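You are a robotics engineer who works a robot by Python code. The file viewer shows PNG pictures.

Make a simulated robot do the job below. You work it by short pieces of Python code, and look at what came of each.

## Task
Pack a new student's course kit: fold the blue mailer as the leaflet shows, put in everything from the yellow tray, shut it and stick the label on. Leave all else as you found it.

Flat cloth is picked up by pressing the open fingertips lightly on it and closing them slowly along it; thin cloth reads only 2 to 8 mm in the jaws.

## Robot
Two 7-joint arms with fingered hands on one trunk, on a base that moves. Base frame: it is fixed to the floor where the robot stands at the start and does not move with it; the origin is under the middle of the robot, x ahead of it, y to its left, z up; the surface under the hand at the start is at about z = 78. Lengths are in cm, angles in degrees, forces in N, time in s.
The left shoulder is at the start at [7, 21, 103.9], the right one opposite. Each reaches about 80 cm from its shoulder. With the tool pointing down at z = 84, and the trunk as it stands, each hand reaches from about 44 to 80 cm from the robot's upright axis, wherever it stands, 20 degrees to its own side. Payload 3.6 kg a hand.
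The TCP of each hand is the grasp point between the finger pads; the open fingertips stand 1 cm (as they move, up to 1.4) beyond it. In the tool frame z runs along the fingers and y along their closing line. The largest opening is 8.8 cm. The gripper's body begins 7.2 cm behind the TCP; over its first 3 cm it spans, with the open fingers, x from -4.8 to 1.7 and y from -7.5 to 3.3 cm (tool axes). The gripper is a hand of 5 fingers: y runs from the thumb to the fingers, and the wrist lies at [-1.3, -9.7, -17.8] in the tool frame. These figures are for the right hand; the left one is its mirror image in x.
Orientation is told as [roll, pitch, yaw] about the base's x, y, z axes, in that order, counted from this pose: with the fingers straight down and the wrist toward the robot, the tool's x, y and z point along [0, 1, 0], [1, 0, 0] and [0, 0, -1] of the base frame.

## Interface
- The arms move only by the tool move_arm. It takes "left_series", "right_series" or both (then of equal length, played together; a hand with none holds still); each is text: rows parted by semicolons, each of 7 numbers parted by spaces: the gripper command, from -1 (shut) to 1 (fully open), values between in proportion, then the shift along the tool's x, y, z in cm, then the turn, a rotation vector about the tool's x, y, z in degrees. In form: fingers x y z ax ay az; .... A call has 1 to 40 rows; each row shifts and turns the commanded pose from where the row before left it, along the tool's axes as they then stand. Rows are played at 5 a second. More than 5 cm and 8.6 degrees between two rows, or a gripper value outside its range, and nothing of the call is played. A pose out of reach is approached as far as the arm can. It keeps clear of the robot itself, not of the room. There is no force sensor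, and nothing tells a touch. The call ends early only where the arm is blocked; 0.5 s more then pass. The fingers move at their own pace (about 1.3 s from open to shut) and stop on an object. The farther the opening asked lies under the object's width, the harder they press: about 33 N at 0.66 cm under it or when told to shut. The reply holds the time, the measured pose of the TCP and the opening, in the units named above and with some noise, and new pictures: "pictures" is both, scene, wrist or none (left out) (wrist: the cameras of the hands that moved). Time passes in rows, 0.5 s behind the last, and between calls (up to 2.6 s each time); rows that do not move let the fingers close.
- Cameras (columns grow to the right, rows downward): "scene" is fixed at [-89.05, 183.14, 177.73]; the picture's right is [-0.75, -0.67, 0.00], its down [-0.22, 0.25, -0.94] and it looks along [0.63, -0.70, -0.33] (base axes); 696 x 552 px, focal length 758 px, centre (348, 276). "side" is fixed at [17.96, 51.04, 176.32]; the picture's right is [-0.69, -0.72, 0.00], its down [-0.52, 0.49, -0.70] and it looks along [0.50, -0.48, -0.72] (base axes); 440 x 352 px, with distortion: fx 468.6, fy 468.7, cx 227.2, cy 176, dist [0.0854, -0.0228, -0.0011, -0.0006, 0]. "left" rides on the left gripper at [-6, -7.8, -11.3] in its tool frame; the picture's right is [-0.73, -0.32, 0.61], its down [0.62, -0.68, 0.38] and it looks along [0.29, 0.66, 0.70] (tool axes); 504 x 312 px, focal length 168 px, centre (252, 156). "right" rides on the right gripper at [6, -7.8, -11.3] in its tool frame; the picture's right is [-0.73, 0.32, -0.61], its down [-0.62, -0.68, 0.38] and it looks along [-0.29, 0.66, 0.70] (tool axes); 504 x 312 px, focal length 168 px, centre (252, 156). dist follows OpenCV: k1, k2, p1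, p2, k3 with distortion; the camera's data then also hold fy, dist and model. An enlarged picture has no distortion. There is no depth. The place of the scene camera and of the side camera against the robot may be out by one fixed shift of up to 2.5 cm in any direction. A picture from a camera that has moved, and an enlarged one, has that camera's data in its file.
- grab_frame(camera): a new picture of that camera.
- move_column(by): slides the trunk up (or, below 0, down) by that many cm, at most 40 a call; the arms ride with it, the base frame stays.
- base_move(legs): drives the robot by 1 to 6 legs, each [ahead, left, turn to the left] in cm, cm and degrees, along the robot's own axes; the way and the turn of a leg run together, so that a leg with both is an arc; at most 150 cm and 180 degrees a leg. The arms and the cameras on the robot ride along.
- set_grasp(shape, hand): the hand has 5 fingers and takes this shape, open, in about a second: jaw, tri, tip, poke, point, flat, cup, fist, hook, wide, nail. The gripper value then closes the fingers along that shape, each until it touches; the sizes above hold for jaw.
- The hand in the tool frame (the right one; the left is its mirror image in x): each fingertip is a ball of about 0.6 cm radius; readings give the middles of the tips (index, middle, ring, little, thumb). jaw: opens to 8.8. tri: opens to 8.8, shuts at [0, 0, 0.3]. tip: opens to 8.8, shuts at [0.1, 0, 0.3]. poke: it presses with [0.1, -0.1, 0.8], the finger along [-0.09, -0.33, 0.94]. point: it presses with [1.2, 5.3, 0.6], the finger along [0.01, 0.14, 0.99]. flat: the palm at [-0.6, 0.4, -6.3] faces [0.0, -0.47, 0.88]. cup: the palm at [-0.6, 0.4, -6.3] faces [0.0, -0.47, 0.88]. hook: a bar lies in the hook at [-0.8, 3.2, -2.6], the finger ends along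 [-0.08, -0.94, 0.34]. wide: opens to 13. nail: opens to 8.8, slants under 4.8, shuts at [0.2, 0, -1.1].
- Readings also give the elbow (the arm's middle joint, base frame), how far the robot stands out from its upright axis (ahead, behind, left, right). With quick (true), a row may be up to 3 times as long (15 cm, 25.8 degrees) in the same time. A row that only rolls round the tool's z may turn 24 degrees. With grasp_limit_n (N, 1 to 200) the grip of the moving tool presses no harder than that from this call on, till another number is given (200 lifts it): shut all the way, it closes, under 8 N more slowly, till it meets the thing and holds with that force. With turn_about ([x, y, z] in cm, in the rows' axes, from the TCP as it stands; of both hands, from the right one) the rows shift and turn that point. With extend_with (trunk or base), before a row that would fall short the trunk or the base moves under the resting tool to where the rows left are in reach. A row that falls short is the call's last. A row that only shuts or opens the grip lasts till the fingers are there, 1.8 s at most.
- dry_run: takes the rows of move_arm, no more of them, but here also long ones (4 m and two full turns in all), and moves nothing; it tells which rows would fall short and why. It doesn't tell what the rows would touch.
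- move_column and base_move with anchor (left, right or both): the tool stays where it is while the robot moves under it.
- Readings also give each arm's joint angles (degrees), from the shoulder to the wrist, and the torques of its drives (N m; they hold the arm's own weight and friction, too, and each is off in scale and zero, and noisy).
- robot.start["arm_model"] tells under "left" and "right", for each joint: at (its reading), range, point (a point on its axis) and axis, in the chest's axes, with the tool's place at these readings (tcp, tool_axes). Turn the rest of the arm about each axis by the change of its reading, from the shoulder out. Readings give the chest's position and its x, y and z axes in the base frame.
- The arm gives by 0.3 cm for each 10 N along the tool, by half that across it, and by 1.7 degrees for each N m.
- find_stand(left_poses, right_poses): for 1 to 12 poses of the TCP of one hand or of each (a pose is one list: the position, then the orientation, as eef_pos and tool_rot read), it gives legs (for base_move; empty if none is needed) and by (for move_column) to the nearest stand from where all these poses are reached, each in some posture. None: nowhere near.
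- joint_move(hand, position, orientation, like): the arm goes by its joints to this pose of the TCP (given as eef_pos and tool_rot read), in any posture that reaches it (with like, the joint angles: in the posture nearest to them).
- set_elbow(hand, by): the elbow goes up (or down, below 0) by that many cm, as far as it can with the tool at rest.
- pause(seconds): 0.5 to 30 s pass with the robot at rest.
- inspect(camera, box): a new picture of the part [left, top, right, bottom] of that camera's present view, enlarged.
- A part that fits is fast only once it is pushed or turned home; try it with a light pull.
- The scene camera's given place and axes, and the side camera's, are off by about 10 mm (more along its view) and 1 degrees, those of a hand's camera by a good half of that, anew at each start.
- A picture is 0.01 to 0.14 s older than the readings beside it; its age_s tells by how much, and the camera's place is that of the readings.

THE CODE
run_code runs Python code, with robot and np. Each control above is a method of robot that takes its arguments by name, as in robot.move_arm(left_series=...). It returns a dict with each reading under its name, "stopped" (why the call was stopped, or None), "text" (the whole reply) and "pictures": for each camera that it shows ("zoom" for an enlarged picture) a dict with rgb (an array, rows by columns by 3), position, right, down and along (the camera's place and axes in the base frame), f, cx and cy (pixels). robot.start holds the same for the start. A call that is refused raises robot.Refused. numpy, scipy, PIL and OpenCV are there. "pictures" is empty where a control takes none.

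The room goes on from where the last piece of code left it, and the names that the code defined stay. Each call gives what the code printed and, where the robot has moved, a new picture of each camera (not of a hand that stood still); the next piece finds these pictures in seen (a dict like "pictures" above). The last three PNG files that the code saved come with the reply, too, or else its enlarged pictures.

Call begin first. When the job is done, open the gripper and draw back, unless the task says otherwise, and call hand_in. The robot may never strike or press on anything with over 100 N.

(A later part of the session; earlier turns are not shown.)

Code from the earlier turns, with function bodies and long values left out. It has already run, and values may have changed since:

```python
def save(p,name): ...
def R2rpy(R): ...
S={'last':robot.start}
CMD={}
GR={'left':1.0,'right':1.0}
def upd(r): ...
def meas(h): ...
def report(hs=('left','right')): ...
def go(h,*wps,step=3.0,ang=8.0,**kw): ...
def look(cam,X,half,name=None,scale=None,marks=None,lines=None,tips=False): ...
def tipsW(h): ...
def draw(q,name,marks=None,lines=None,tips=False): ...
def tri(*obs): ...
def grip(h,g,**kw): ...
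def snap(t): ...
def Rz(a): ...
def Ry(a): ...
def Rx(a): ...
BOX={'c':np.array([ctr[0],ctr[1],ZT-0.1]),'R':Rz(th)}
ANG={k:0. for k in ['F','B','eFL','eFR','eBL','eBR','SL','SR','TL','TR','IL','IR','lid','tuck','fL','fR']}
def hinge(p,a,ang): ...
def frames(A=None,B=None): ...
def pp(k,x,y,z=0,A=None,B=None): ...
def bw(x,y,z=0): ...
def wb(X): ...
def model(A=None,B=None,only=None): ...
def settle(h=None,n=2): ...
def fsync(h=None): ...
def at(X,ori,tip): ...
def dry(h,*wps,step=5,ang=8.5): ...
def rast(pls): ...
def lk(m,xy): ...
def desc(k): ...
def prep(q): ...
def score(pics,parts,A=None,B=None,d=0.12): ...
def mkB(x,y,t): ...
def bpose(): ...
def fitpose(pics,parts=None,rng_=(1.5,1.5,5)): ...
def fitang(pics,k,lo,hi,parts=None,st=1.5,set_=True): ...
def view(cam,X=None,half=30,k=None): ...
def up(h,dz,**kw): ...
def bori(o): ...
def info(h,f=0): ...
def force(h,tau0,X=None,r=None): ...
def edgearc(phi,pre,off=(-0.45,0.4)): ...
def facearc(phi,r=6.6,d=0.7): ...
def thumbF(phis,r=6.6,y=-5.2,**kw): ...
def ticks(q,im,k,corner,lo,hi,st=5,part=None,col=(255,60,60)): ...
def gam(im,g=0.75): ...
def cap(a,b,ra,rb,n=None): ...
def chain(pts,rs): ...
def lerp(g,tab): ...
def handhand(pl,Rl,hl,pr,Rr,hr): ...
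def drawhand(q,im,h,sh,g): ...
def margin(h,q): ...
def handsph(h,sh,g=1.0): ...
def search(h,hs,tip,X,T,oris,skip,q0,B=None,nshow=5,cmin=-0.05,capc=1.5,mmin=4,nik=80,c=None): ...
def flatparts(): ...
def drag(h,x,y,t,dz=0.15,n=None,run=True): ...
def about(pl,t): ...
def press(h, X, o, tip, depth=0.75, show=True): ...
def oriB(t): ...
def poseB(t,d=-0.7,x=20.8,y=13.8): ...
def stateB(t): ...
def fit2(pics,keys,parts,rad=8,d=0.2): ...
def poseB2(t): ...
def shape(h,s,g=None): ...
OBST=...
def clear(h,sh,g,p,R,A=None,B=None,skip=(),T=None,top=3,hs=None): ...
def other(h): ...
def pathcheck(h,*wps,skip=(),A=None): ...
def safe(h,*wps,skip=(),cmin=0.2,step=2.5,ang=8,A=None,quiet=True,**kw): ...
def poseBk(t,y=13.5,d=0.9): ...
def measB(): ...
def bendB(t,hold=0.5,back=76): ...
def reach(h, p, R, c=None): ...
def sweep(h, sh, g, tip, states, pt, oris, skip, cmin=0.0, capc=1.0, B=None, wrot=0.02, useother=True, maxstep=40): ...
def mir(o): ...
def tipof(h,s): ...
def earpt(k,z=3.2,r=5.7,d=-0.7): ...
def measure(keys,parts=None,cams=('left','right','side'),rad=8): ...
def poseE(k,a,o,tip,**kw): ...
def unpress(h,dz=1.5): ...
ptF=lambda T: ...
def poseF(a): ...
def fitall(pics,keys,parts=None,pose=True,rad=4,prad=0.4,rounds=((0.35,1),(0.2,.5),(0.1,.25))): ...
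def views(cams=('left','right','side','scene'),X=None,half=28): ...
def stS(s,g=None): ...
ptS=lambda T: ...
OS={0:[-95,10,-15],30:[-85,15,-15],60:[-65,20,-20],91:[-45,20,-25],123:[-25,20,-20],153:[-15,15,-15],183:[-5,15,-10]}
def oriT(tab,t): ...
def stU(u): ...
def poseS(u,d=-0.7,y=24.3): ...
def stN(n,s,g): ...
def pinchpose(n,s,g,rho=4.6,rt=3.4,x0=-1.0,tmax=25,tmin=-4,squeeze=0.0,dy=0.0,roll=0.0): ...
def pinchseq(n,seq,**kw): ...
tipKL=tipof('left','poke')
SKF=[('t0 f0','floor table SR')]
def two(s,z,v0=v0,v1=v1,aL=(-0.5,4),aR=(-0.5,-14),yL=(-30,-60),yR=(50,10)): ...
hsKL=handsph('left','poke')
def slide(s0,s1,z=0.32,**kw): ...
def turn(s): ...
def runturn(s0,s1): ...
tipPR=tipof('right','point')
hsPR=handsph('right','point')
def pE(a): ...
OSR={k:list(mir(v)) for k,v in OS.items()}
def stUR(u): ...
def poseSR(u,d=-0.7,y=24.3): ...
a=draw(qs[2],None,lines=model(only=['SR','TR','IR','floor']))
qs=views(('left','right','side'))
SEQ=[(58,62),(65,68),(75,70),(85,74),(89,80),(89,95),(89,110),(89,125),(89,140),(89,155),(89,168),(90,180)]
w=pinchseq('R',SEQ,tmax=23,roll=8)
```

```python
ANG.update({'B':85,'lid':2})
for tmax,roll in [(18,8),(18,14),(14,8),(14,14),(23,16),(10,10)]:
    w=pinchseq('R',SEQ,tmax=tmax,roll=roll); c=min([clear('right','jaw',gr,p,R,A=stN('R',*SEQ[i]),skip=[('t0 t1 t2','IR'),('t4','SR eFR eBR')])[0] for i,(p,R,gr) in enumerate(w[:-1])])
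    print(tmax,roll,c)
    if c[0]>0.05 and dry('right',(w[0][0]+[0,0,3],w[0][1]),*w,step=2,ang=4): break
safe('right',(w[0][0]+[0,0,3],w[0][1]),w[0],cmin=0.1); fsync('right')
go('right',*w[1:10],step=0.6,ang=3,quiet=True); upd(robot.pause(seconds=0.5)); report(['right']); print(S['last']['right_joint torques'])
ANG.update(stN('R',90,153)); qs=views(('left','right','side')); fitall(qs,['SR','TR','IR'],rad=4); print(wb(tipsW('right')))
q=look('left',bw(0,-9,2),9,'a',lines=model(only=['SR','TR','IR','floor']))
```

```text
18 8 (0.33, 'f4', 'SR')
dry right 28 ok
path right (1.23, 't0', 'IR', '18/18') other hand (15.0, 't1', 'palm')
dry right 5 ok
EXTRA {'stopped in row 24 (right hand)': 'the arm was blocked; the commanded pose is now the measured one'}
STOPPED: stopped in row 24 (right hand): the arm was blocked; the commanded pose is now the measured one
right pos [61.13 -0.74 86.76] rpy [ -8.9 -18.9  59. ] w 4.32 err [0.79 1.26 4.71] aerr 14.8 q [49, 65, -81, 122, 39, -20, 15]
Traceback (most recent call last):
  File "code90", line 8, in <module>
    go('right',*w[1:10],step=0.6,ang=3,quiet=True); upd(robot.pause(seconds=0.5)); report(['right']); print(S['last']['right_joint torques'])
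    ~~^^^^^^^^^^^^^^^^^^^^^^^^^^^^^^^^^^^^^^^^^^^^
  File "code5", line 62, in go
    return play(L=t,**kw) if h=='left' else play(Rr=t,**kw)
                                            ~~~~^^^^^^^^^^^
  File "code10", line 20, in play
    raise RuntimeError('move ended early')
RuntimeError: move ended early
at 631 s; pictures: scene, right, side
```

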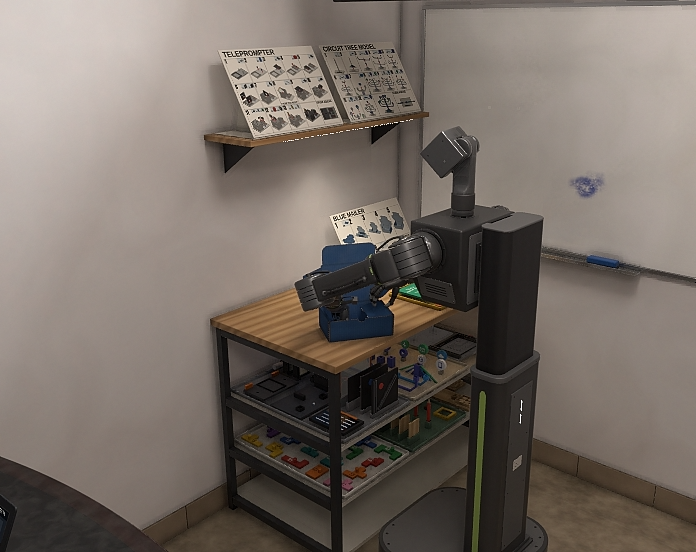

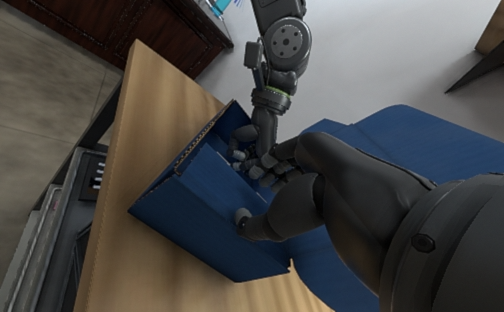

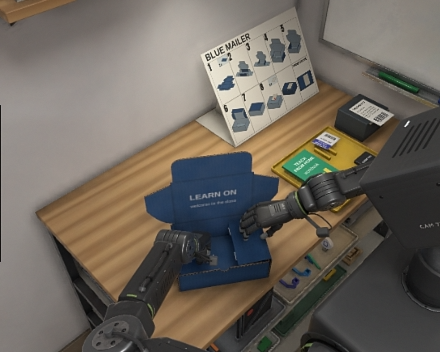

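```python
upd(robot.pause(seconds=0.5)); print(S['last']['right_joint torques'],S['last']['right_gripper_width'],GR)
ANG.update(stN('R',91,92)); qs=views(('left','right','side')); fitall(qs,['SR','TR','IR'],rad=6,prad=0.6); print(wb(tipsW('right')),wb(tipsW('left')[0]))
look('right',bw(-1,-10,7),7,'a',lines=model(only=['SR','TR','IR'])); look('side',bw(0,-7,5),12,'b',lines=model(only=['SR','TR','IR','floor']));
```

```text
[-1.73, 5.97, -3.04, -1.5, 0.88, -1.82, -0.02] 4.51 {'left': 1.0, 'right': -0.38447983079074366}
pose [ 66.38   6.28 -33.41] {'SR': 86.8, 'TR': 53.5, 'IR': 52.8}
[[ -1.25  -6.21   8.97]
 [  0.19  -6.11   9.05]
 [  1.47  -6.26   9.57]
 [  2.53  -6.27  10.83]
 [ -0.87 -10.59   7.88]] [-0.38  3.14  0.72]
at 632 s; pictures: scene, side, a.png, b.png
```

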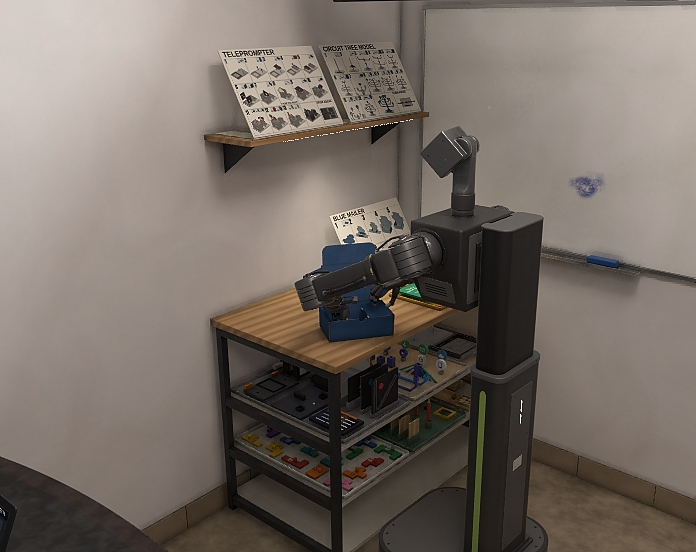

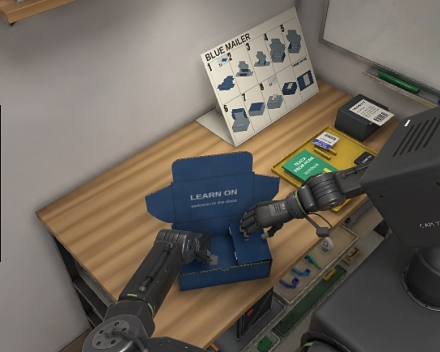

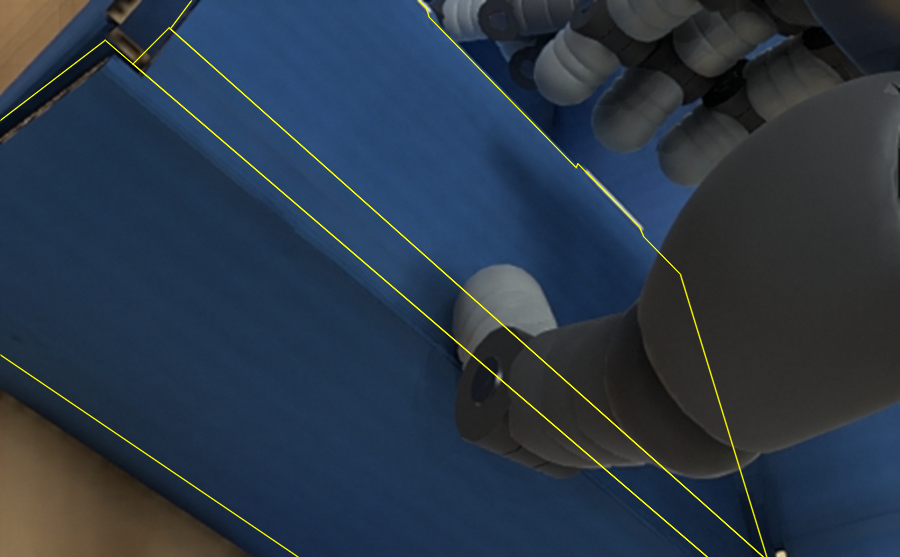

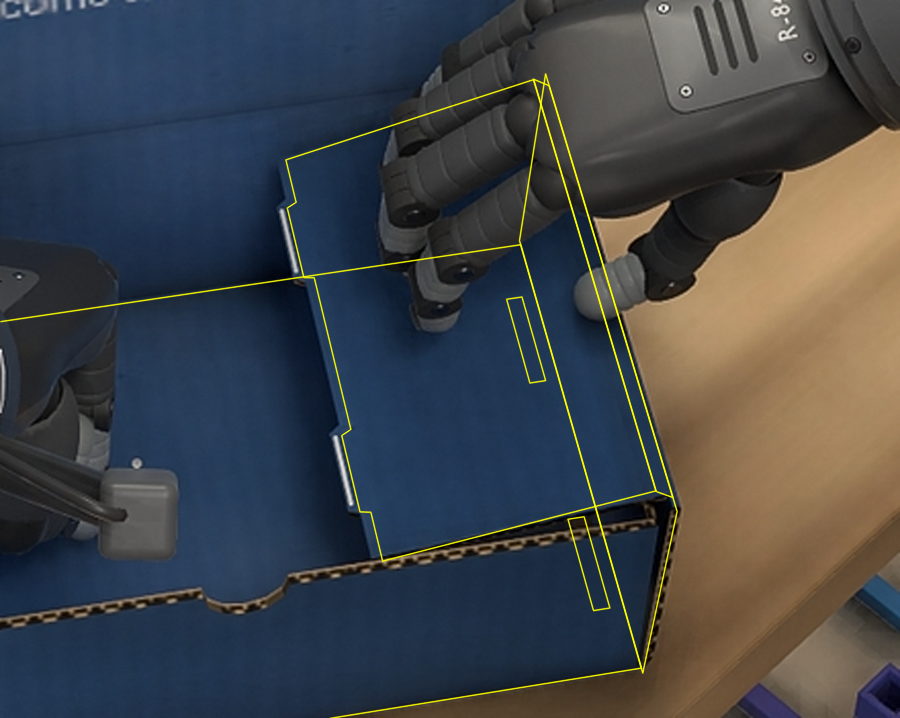

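```python
GR['right']=0.0
p,R=CMD['right']; go('right',(p+[0,0,1.2],R),step=0.4,quiet=True); upd(robot.pause(seconds=0.5)); print(S['last']['right_joint torques'])
p,R=CMD['right']; go('right',(p-R[:,1]*2.2,R,1.0,8),quiet=True); fsync('right')
qs=views(('left','right','side')); ANG.update(stN('R',85,85)); fitall(qs,['SR','TR','IR'],rad=8,prad=0.4); print(wb(tipsW('right')))
def openpose(s,g,**kw):
    p,R,gr=pinchpose('R',s,g,**kw); return p-R[:,1]*(1-gr)*2.2,R,1.0
KW=dict(tmax=18,roll=8)
w=[openpose(s,g,**KW) for s,g in [(88,84),(89,95),(89,110),(89,124)]]
print([clear('right','jaw',1,p,R,A=stN('R',89,g),skip=[('t0 t1 t2','IR')])[0] for (p,R,_),g in zip(w,[84,95,110,124])])
go('right',*w,step=0.5,ang=3,quiet=True); upd(robot.pause(seconds=0.5)); report(['right']); print(S['last']['right_joint torques'])
ANG.update(stN('R',89,122)); qs=views(('left','right','side')); fitall(qs,['SR','TR','IR'],rad=5); print(wb(tipsW('right')))
look('side',bw(0,-7,5),12,'b',lines=model(only=['SR','TR','IR','floor']));
```

```text
[8.34, 3.4, 4.33, 1.11, -0.14, 0.41, 0.0]
pose [ 66.62   6.05 -33.12] {'SR': 97.0, 'TR': 42.5, 'IR': 42.5}
[[ -1.41  -6.48   9.39]
 [  0.09  -6.44   9.48]
 [  1.27  -6.46  10.05]
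 [  2.42  -7.14  11.65]
 [ -0.68 -15.99   6.37]]
[(0.76, 'f0', 'IR'), (0.6, 'f0', 'IR'), (0.48, 'f0', 'IR'), (0.35, 'f0', 'IR')]
right pos [59.79 -2.65 83.13] rpy [ -7.8 -18.1  56.9] w 8.32 err [ 0.01 -0.05  0.43] aerr 0.2 q [42, 66, -79, 119, 33, -16, 17]
[3.3, 4.37, 0.98, 0.54, 0.15, -0.5, -0.07]
pose [ 66.41   5.99 -32.46] {'SR': 87.5, 'TR': 46.0, 'IR': 69.7}
[[ -1.43  -5.77   6.34]
 [  0.18  -6.09   6.17]
 [  1.37  -6.14   6.72]
 [  2.51  -6.86   8.31]
 [ -1.12 -15.74   3.08]]
at 646 s; pictures: scene, right, side, b.png
```

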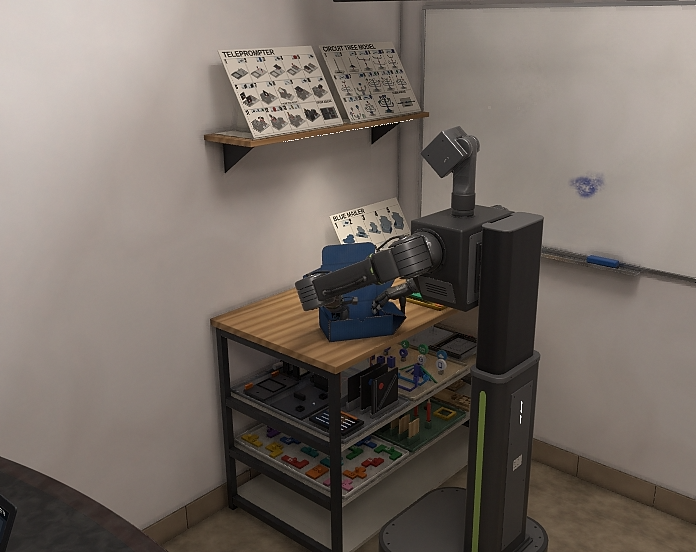

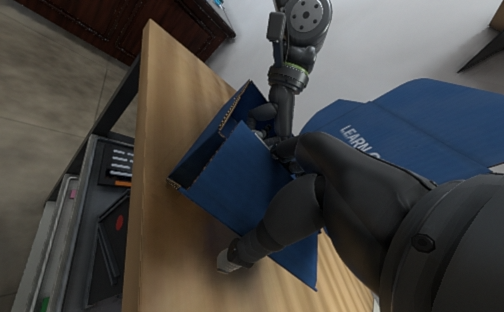

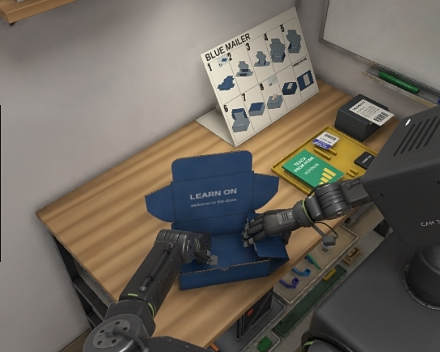

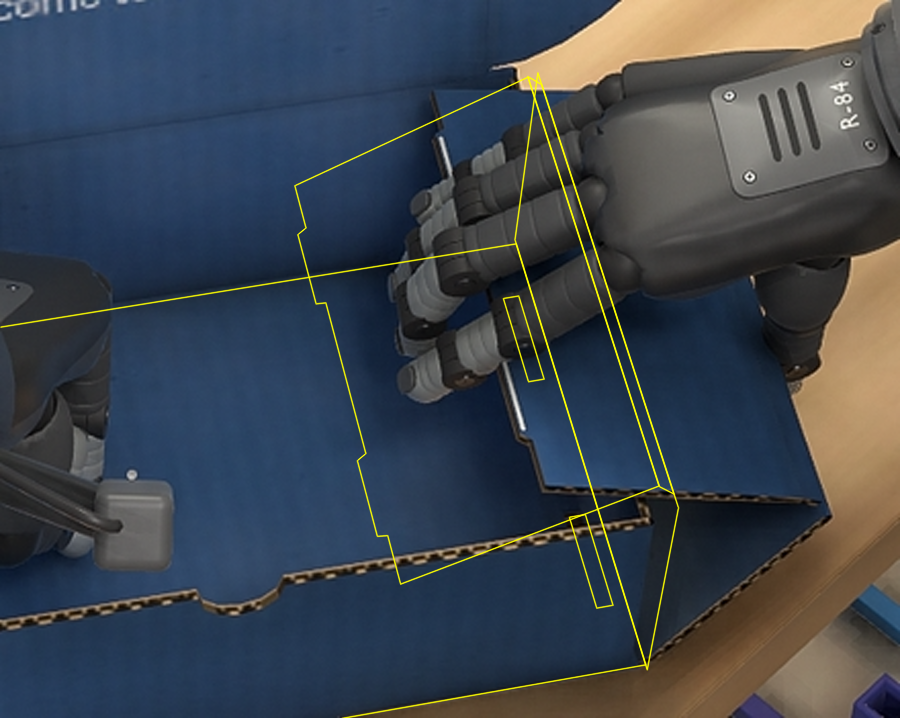

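```python
p,R=CMD['right']; go('right',(p+[0,0,6],R),(p+[0,0,10]+BOX['R']@[0,-3,0],R),step=1.0,quiet=True)
ANG.update(stN('R',62,72)); qs=views(('left','right','side')); fitall(qs,['SR','TR','IR','F','B','eFR','eBR'],rad=8,rounds=((0.6,2),(0.35,1),(0.2,.5),(0.1,.25)))
look('side',bw(0,-9,5),13,'b',lines=model(only=['SR','TR','IR','floor','eFR','eBR'])); info('left')
```

```text
pose [ 66.19   5.97 -32.8 ] {'SR': 61.5, 'TR': 52.0, 'IR': 41.8, 'F': 93.9, 'B': 84.2, 'eFR': 85.0, 'eBR': 104.7}
left err [0.14 0.08 0.61] tip [-0.64  3.7   0.8 ] [-0.29, -0.83, -0.1] tau [12.83, -0.6, 3.98, 0.1, 0.1, 0.14, -0.04]
at 649 s; pictures: scene, right, side, b.png
```

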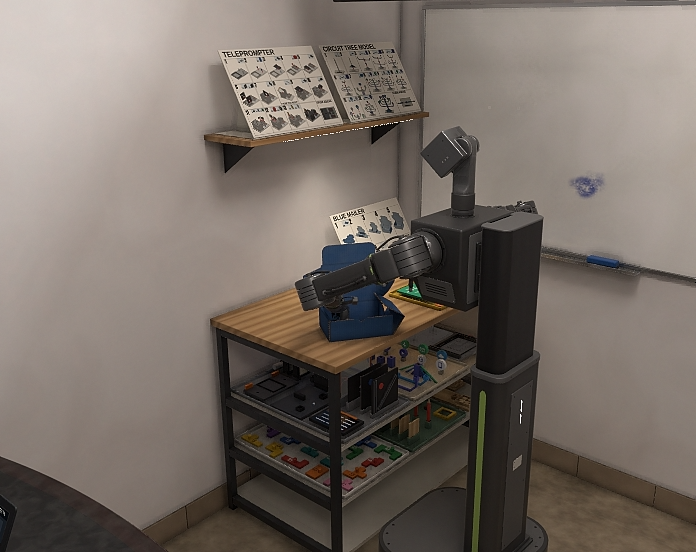

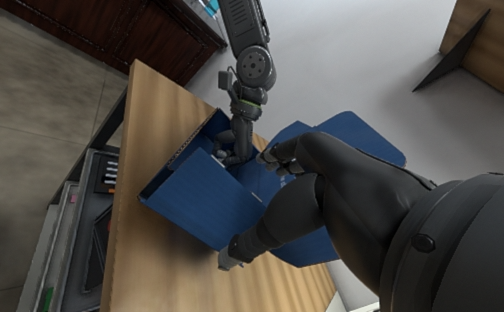

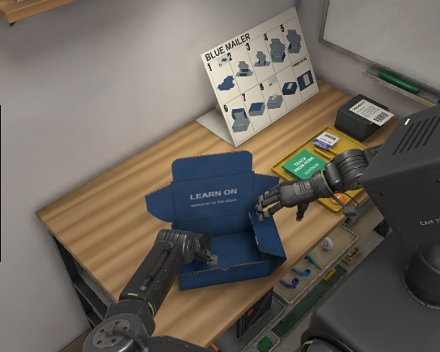

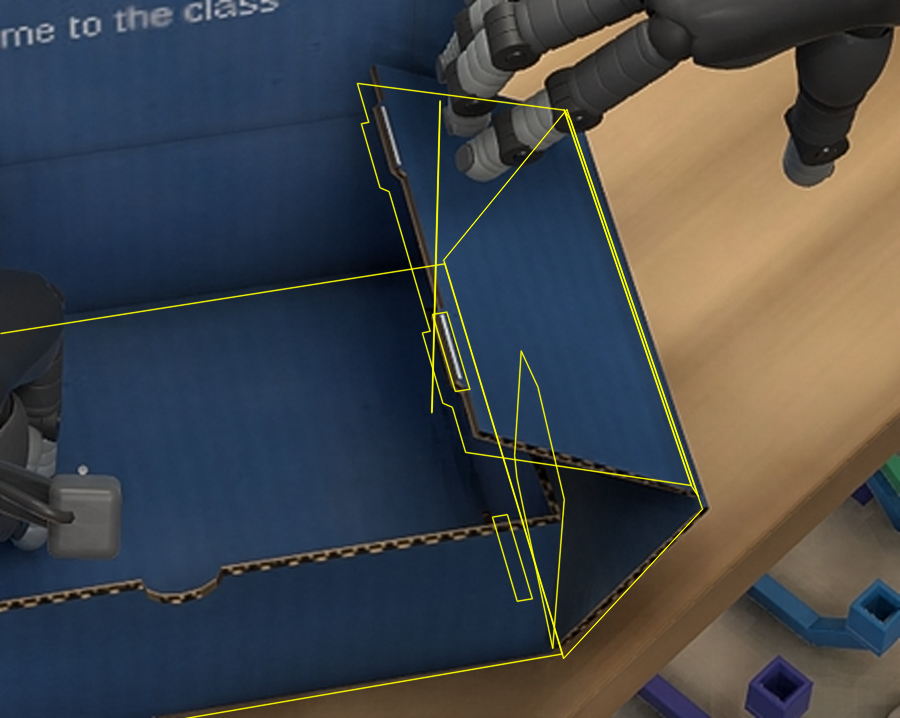

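```python
ANG.update({'F':85,'B':85,'eFR':96,'eBR':97,'TR':45,'IR':41})
unpress('left',2.5); shape('left','poke'); upd(robot.pause(seconds=0.5)); tauL=np.array(S['last']['left_joint torques']); info('left')
oKL=bori([-3,-9,-25]); safe('left',at(bw(0.3,3.2,2),oKL,tipKL),skip=SKF); press('left',bw(0.3,3.2,0.7),oKL,tipKL,depth=0.8); print(force('left',tauL,tipsW('left')[0]))
qs=views(('left','right','side')); fitall(qs,['SR','TR','IR'],rad=4)
SQ=[(56,80),(61,86),(70,92),(80,100),(88,108)]
w=[openpose(s,g,rho=4.8,**KW) for s,g in SQ]
print([clear('right','jaw',1,p,R,A=stN('R',*sg),skip=[('t0 t1 t2','IR')])[0] for (p,R,_),sg in zip(w,SQ)])
safe('right',(w[0][0]+[0,0,2],w[0][1]),w[0],cmin=0.1)
go('right',*w[1:],step=0.5,ang=3,quiet=True); report(['right']); print(S['last']['right_joint torques'])
ANG.update(stN('R',86,106)); qs=views(('left','right','side')); fitall(qs,['SR','TR','IR'],rad=5); print(wb(tipsW('right'))); info('left')
look('side',bw(0,-7,5),12,'b',lines=model(only=['SR','TR','IR','floor']));
```

```text
left err [0.2  0.1  0.31] tip [0.07 3.43 2.6 ] [-0.24, -0.09, 0.3] tau [13.68, -0.91, 5.44, 0.49, 0.37, 0.47, 0.0]
path left (2.32, 'palm', 'TL', '3/3') other hand (11.4, 'palm', 't1')
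dry left 2 ok
left err [-0.01  0.02  0.61] tip [0.08 3.35 0.49] [-0.18, -0.24, 0.25] tau [5.31, -0.54, -0.92, -0.98, 0.32, -1.13, -0.14]
[ -0.1   -3.81 -17.75]
pose [ 66.51   6.01 -33.35] {'SR': 56.8, 'TR': 56.2, 'IR': 36.5}
[(0.54, 'f1', 'IR'), (0.65, 'f1', 'IR'), (0.69, 'f0', 'IR'), (0.62, 'f0', 'IR'), (0.51, 'f0', 'IR')]
path right (1.23, 't0', 'IR', '10/10') other hand (12.6, 't1', 'palm')
dry right 2 ok
right pos [59.63 -2.36 84.28] rpy [ -8.1 -18.6  56.4] w 8.74 err [-0.22 -0.06  0.24] aerr 0.7 q [42, 67, -79, 120, 32, -17, 19]
[5.8, 3.5, 3.02, 0.78, 0.03, -0.06, 0.06]
pose [ 66.53   6.01 -33.25] {'SR': 78.2, 'TR': 54.4, 'IR': 53.6}
[[ -1.68  -6.16   7.32]
 [ -0.13  -5.99   7.5 ]
 [  1.11  -6.09   7.92]
 [  2.25  -6.82   9.52]
 [ -1.19 -15.45   4.27]]
left err [-0.08  0.07  0.75] tip [-0.08  2.97  0.83] [-0.25, 0.05, 0.1] tau [6.15, -0.62, -0.6, -0.85, 0.21, -0.87, -0.08]
at 662 s; pictures: scene, right, left, side, b.png
```

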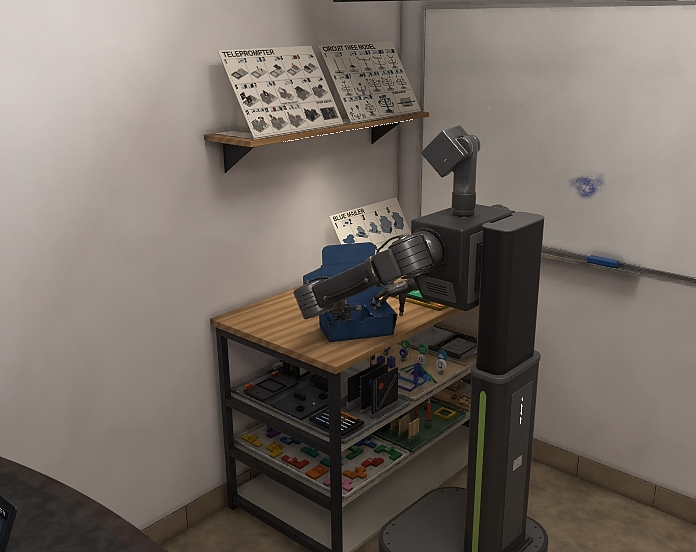

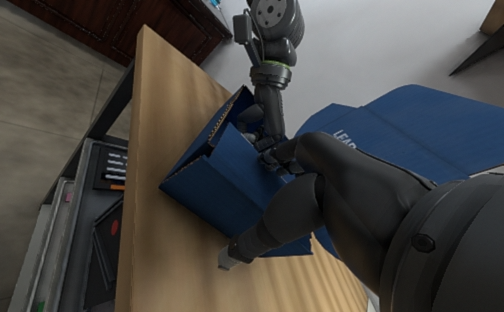

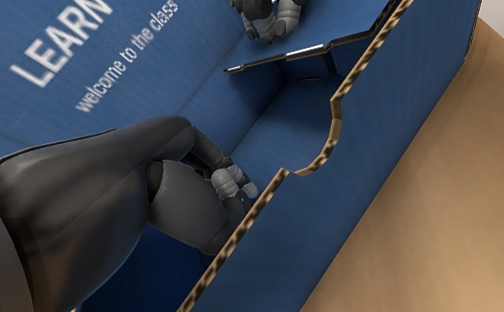

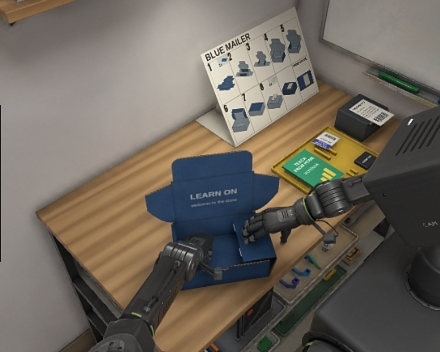

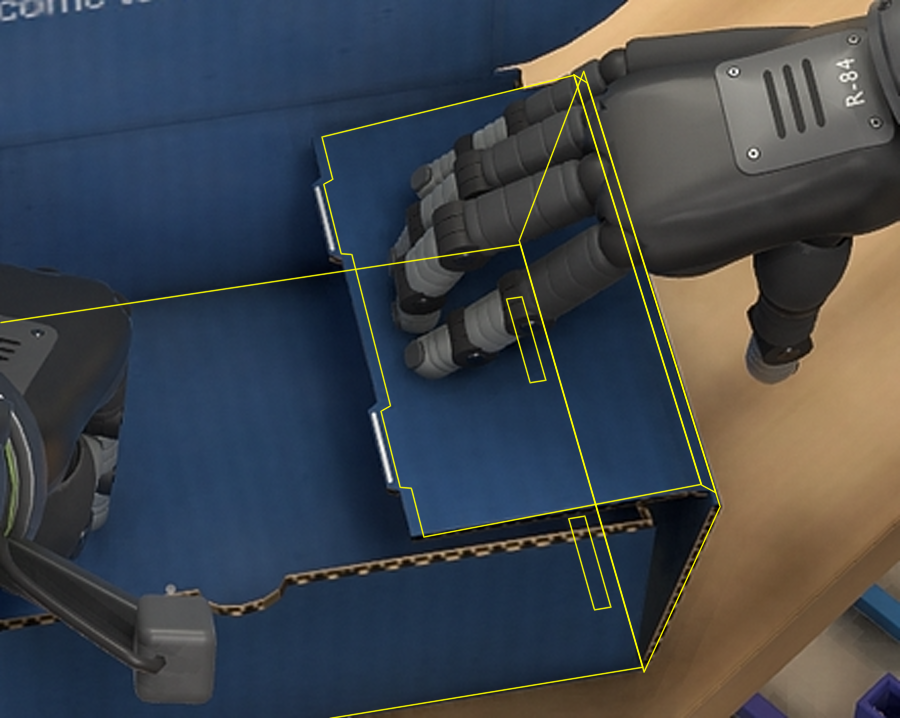

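```python
w=[pinchpose('R',79,110,rho=5.7,**KW),pinchpose('R',88,118,rho=5.5,**KW)]
go('right',w[0]+(8,),w[1],step=0.4,ang=3,quiet=True); report(['right']); print(S['last']['right_joint torques'],wb(tipsW('right'))[[0,4]])
w=[pinchpose('R',89,g,rho=5.4,rt=3.0,**KW) for g in [128,140,152]]
if dry('right',*w,step=1,ang=3):
    go('right',*w,step=0.4,ang=3,quiet=True); upd(robot.pause(seconds=0.5)); report(['right']); print(S['last']['right_joint torques'])
    ANG.update(stN('R',89,150)); qs=views(('left','right','side')); fitall(qs,['SR','TR','IR'],rad=4); print(wb(tipsW('right')))
    look('side',bw(0,-7,4),11,'b',lines=model(only=['SR','TR','IR','floor']));
```

```text
right pos [60.89 -0.61 83.38] rpy [ -7.8 -18.1  56.5] w 5.18 err [-0.11 -0.02 -0.  ] aerr 0.3 q [42, 62, -78, 118, 32, -20, 19]
[7.59, 3.68, 2.94, 0.73, 0.2, -0.06, 0.01] [[ -1.54  -5.27   5.84]
 [ -1.03 -11.52   3.94]]
dry right 7 ok
right pos [60.35 -1.26 81.68] rpy [-8.  -1.6 56.6] w 3.1 err [-0.22 -0.01  0.1 ] aerr 0.3 q [52, 57, -85, 117, 42, -39, 13]
[9.49, 1.84, 4.06, 1.47, 0.01, 0.42, 0.09]
pose [ 66.67   5.92 -33.67] {'SR': 87.9, 'TR': 68.9, 'IR': 66.3}
[[ -1.7   -7.35   3.07]
 [ -0.45  -7.19   3.35]
 [  0.99  -7.41   3.9 ]
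 [  2.09  -7.44   4.98]
 [ -1.15 -11.46   3.21]]
at 669 s; pictures: scene, right, side, b.png
```

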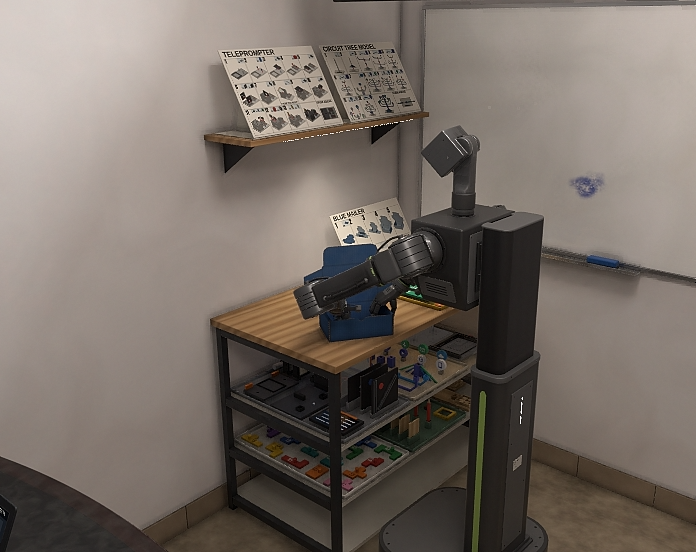

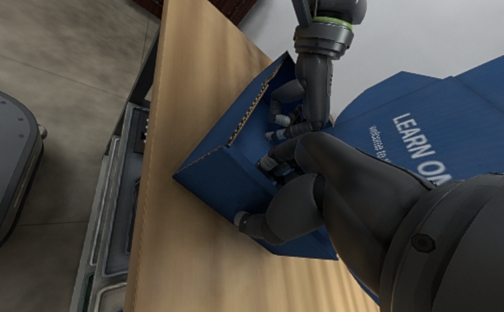

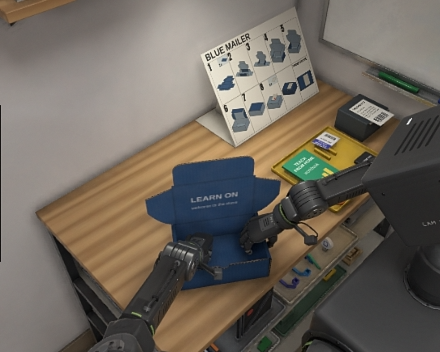

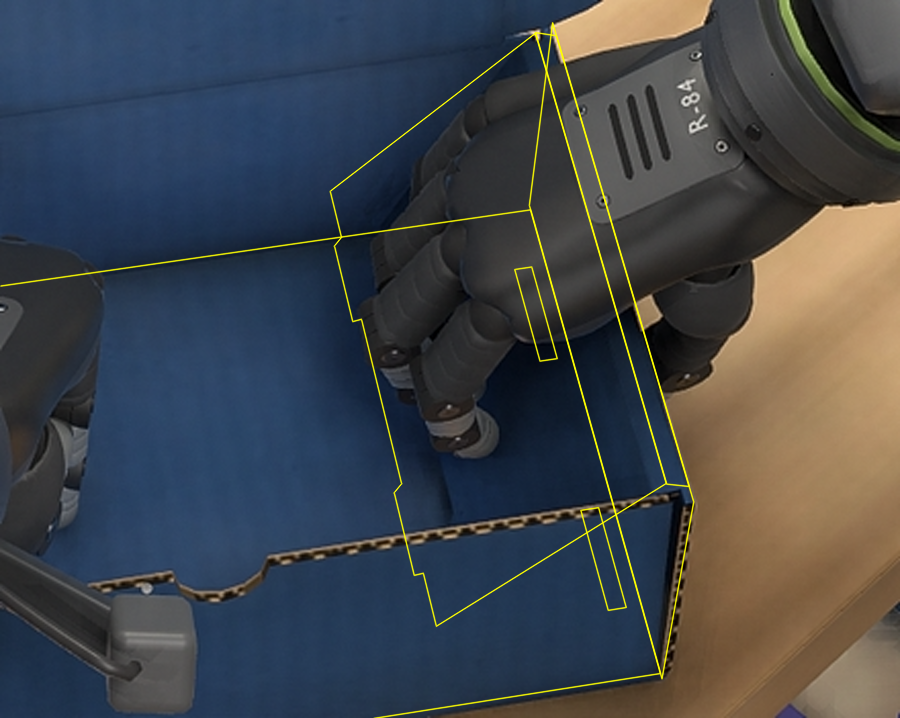

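```python
ANG.update(stN('R',89,152))
p0,R=CMD['right']; w0=(GR['right']+1)*4.4; ims=[]
for wd in [2.2,1.5,0.9,0.45]:
    go('right',(p0-R[:,1]*(w0-max(wd,0.8))/2-[0,0,0.12*(w0-wd)/2.5],R,wd/4.4-1,4),quiet=True); upd(robot.pause(seconds=0.5))
    print(wd,S['last']['right_gripper_width'],wb(tipsW('right'))[[0,1,2,4],1],S['last']['right_joint torques'],(meas('right')[0]-CMD['right'][0]))
    q=look('left',bw(1.5,-10,1),7.5,scale=1.4); ims.append(gam(draw(q,None,lines=model(only=['floor']))))
save(np.vstack([np.hstack(ims[:2]),np.hstack(ims[2:])]),'a.png')
```

```text
2.2 2.26 [ -8.28  -8.09  -8.36 -11.42] [9.57, 1.82, 4.29, 1.68, 0.12, 0.55, 0.08] [-0.15  0.    0.03]
1.5 1.79 [ -8.45  -8.5   -8.55 -11.33] [7.95, 4.16, 3.0, 0.4, 0.16, -0.46, 0.12] [0.08 0.06 0.12]
0.9 1.18 [ -9.67  -9.71  -9.65 -11.43] [9.35, 4.29, 4.24, 0.76, -0.25, -0.02, 0.12] [-0.16 -0.21  0.11]
0.45 0.9 [ -9.82  -9.79  -9.79 -11.41] [8.61, 4.41, 4.01, -0.25, -0.5, -0.3, 0.1] [-0.14 -0.13  0.11]
at 677 s; pictures: scene, right, side, a.png
```

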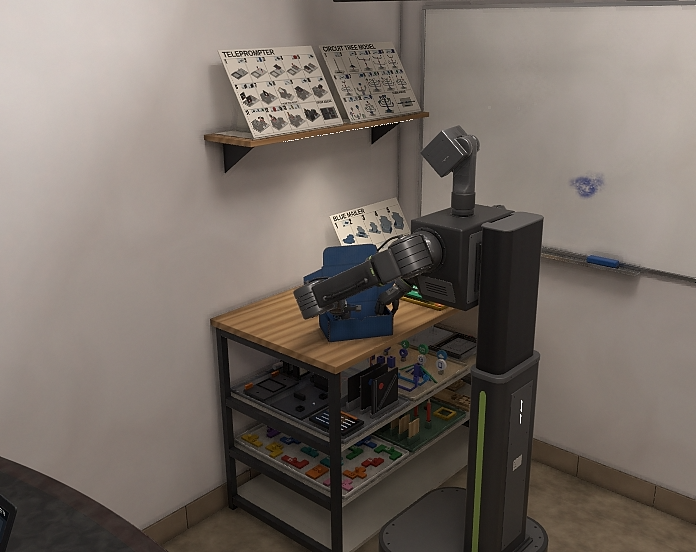

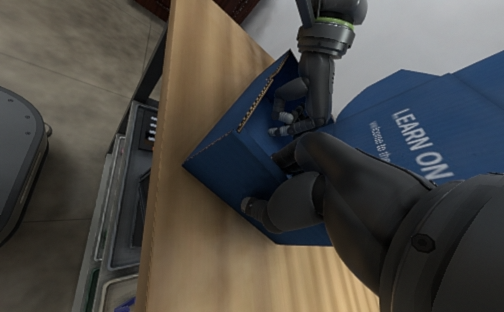

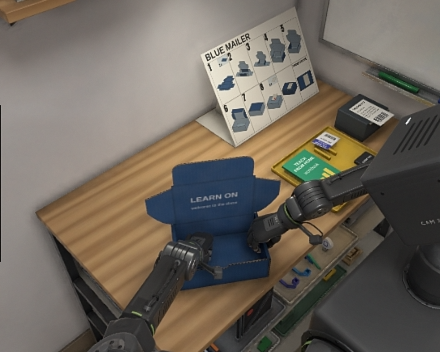

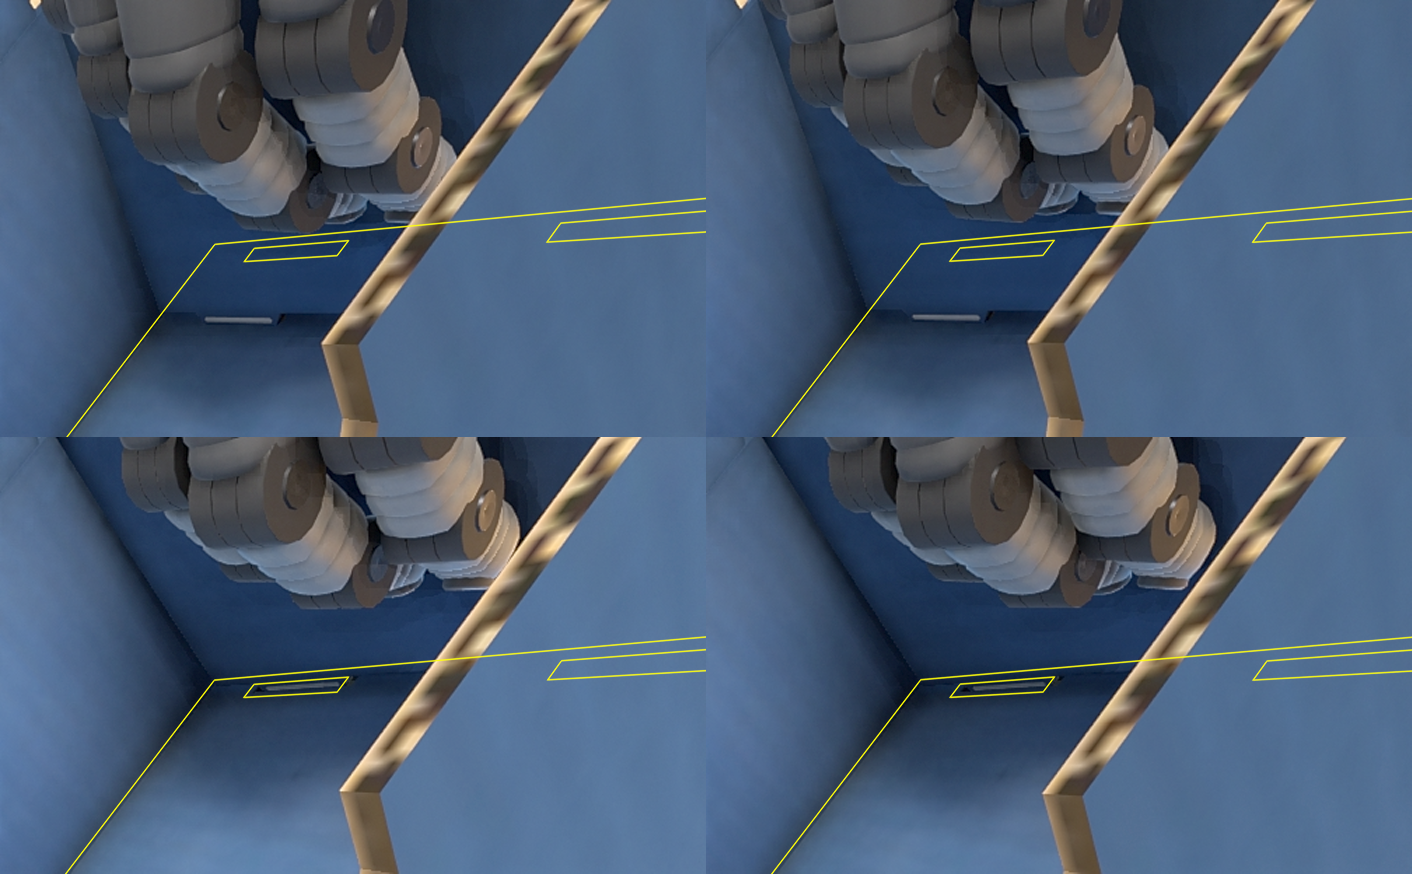

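```python
ANG.update({'SR':90,'TR':90,'IR':90,'eFR':90,'eBR':90})
go('right',(None,None,-0.1,6),quiet=True); upd(robot.pause(seconds=1.0)); up('right',9,step=1.5)
unpress('left',2); safe('left',at(bw(-2,3,11),bori([0,10,-35]),tipKL),skip=SKF)
qs=views(); fitall(qs,['F','B','lid','fL','fR','tuck'],rad=4)
a=look('left',bw(0,-10,2),10); b=look('right',bw(0,10,2),10); save(np.vstack([gam(a['rgb']),gam(b['rgb'])]),'a.png')
look('side',bw(0,0,5),17,'b');
```

```text
path left (2.72, 't3', 'TL', '1/14') other hand (5.5, 'palm', 'f1')
dry left 3 ok
pose [ 66.25   6.27 -33.24] {'F': 89.5, 'B': 92.9, 'lid': -2.5, 'fL': 1.1, 'fR': -8.1, 'tuck': 1.0}
at 687 s; pictures: scene, right, left, side, a.png, b.png
```

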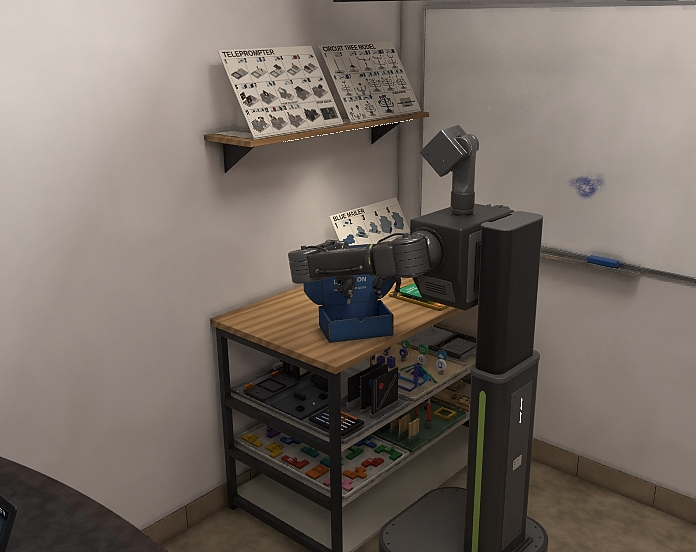

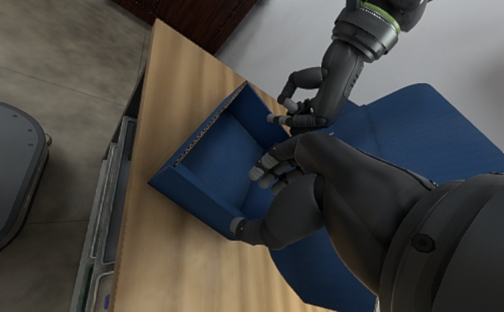

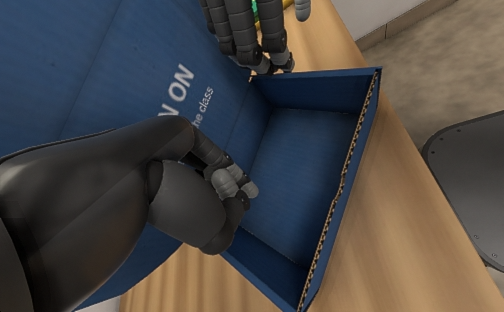

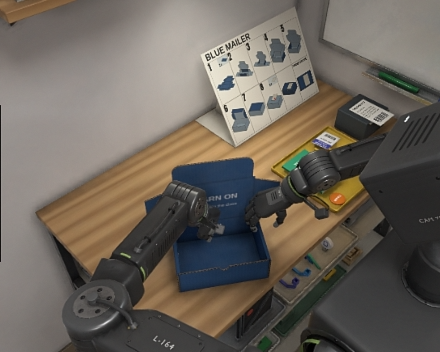

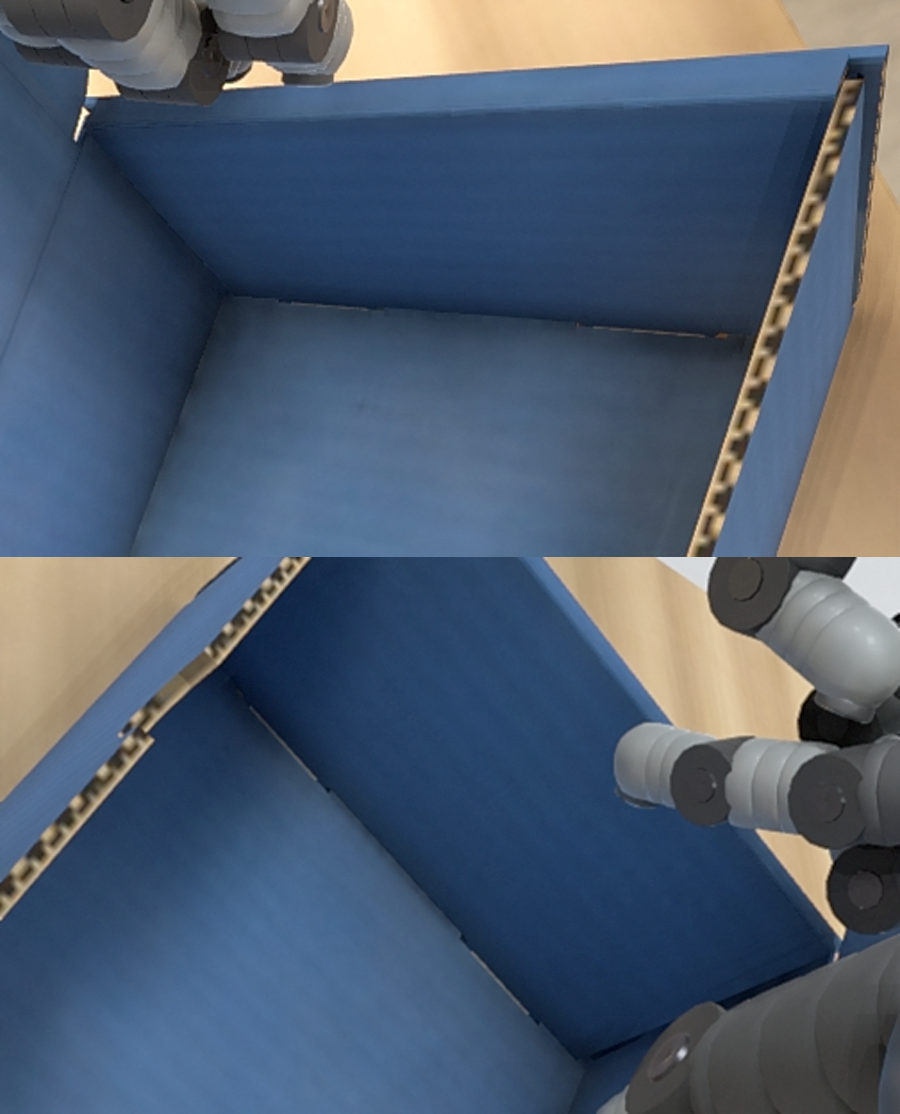

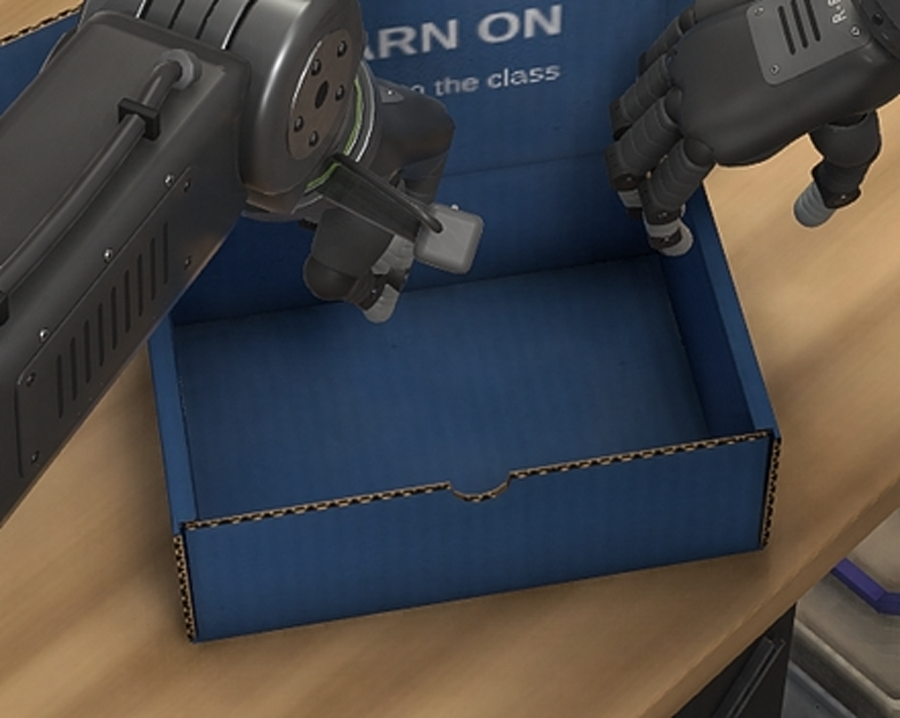

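```python
import inspect
from PIL import Image
a=robot.grab_frame(camera='side')['pictures']['side']['rgb']
b=robot.grab_frame(camera='scene')['pictures']['scene']['rgb']
Image.fromarray(a).resize((880,704)).save('side.png'); Image.fromarray(b).save('scene.png')
import os; print(os.getcwd(), sorted(os.listdir('.'))[:200])
```

```text
/workdir/runs/start0 ['.link', '.mark', '.new', '.shown', 'a.png', 'b.png', 'c.png', 'now.json', 'pics', 'printed.txt', 'scene.png', 'side.png']
at 687 s; pictures: side.png, scene.png
```

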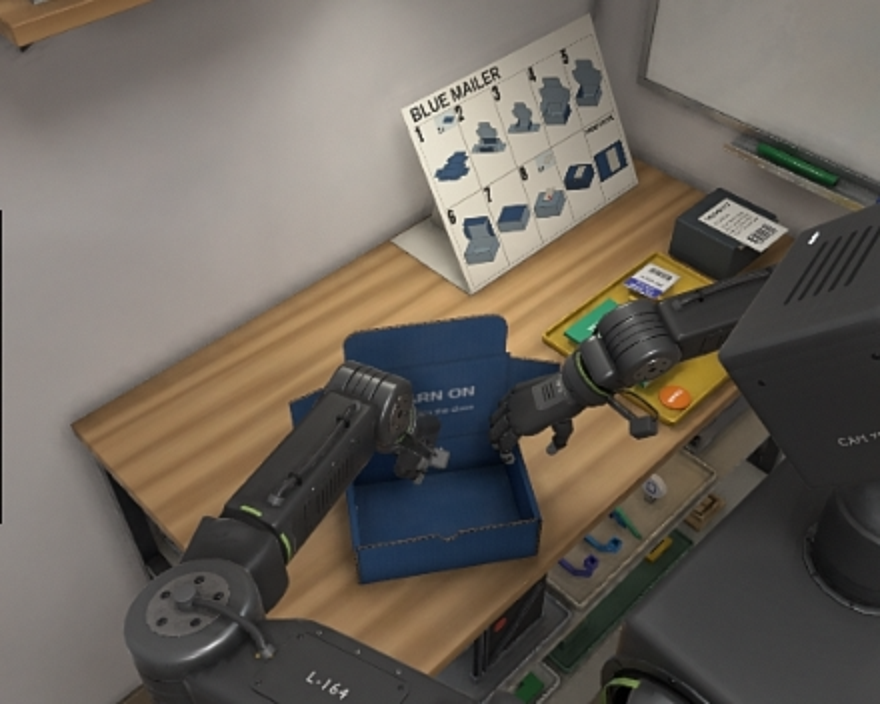

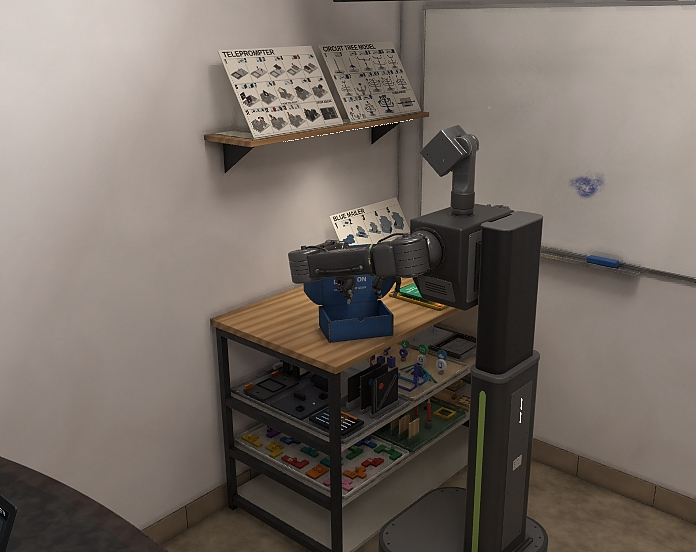

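```python
z=robot.inspect(camera='side',box=[220,88,290,144])['pictures']['zoom']['rgb']; Image.fromarray(z).resize((1100,880),Image.BICUBIC).save('a.png')
z=robot.inspect(camera='side',box=[258,58,328,114])['pictures']['zoom']['rgb']; Image.fromarray(z).resize((1100,880),Image.BICUBIC).save('b.png')
print(OBST)
```

```text
{'table': ([52.5, -75, 70], [113, 31.2, np.float64(78.16992158659357)]), 'tray': ([55, -54.5, 70], [80.3, -25.3, np.float64(81.36992158659358)]), 'leaf': ([94, -62, 70], [113, -25.3, 106]), 'disp': ([66, -68, 70], [81, -54.5, 86])}
at 687 s; pictures: a.png, b.png
```

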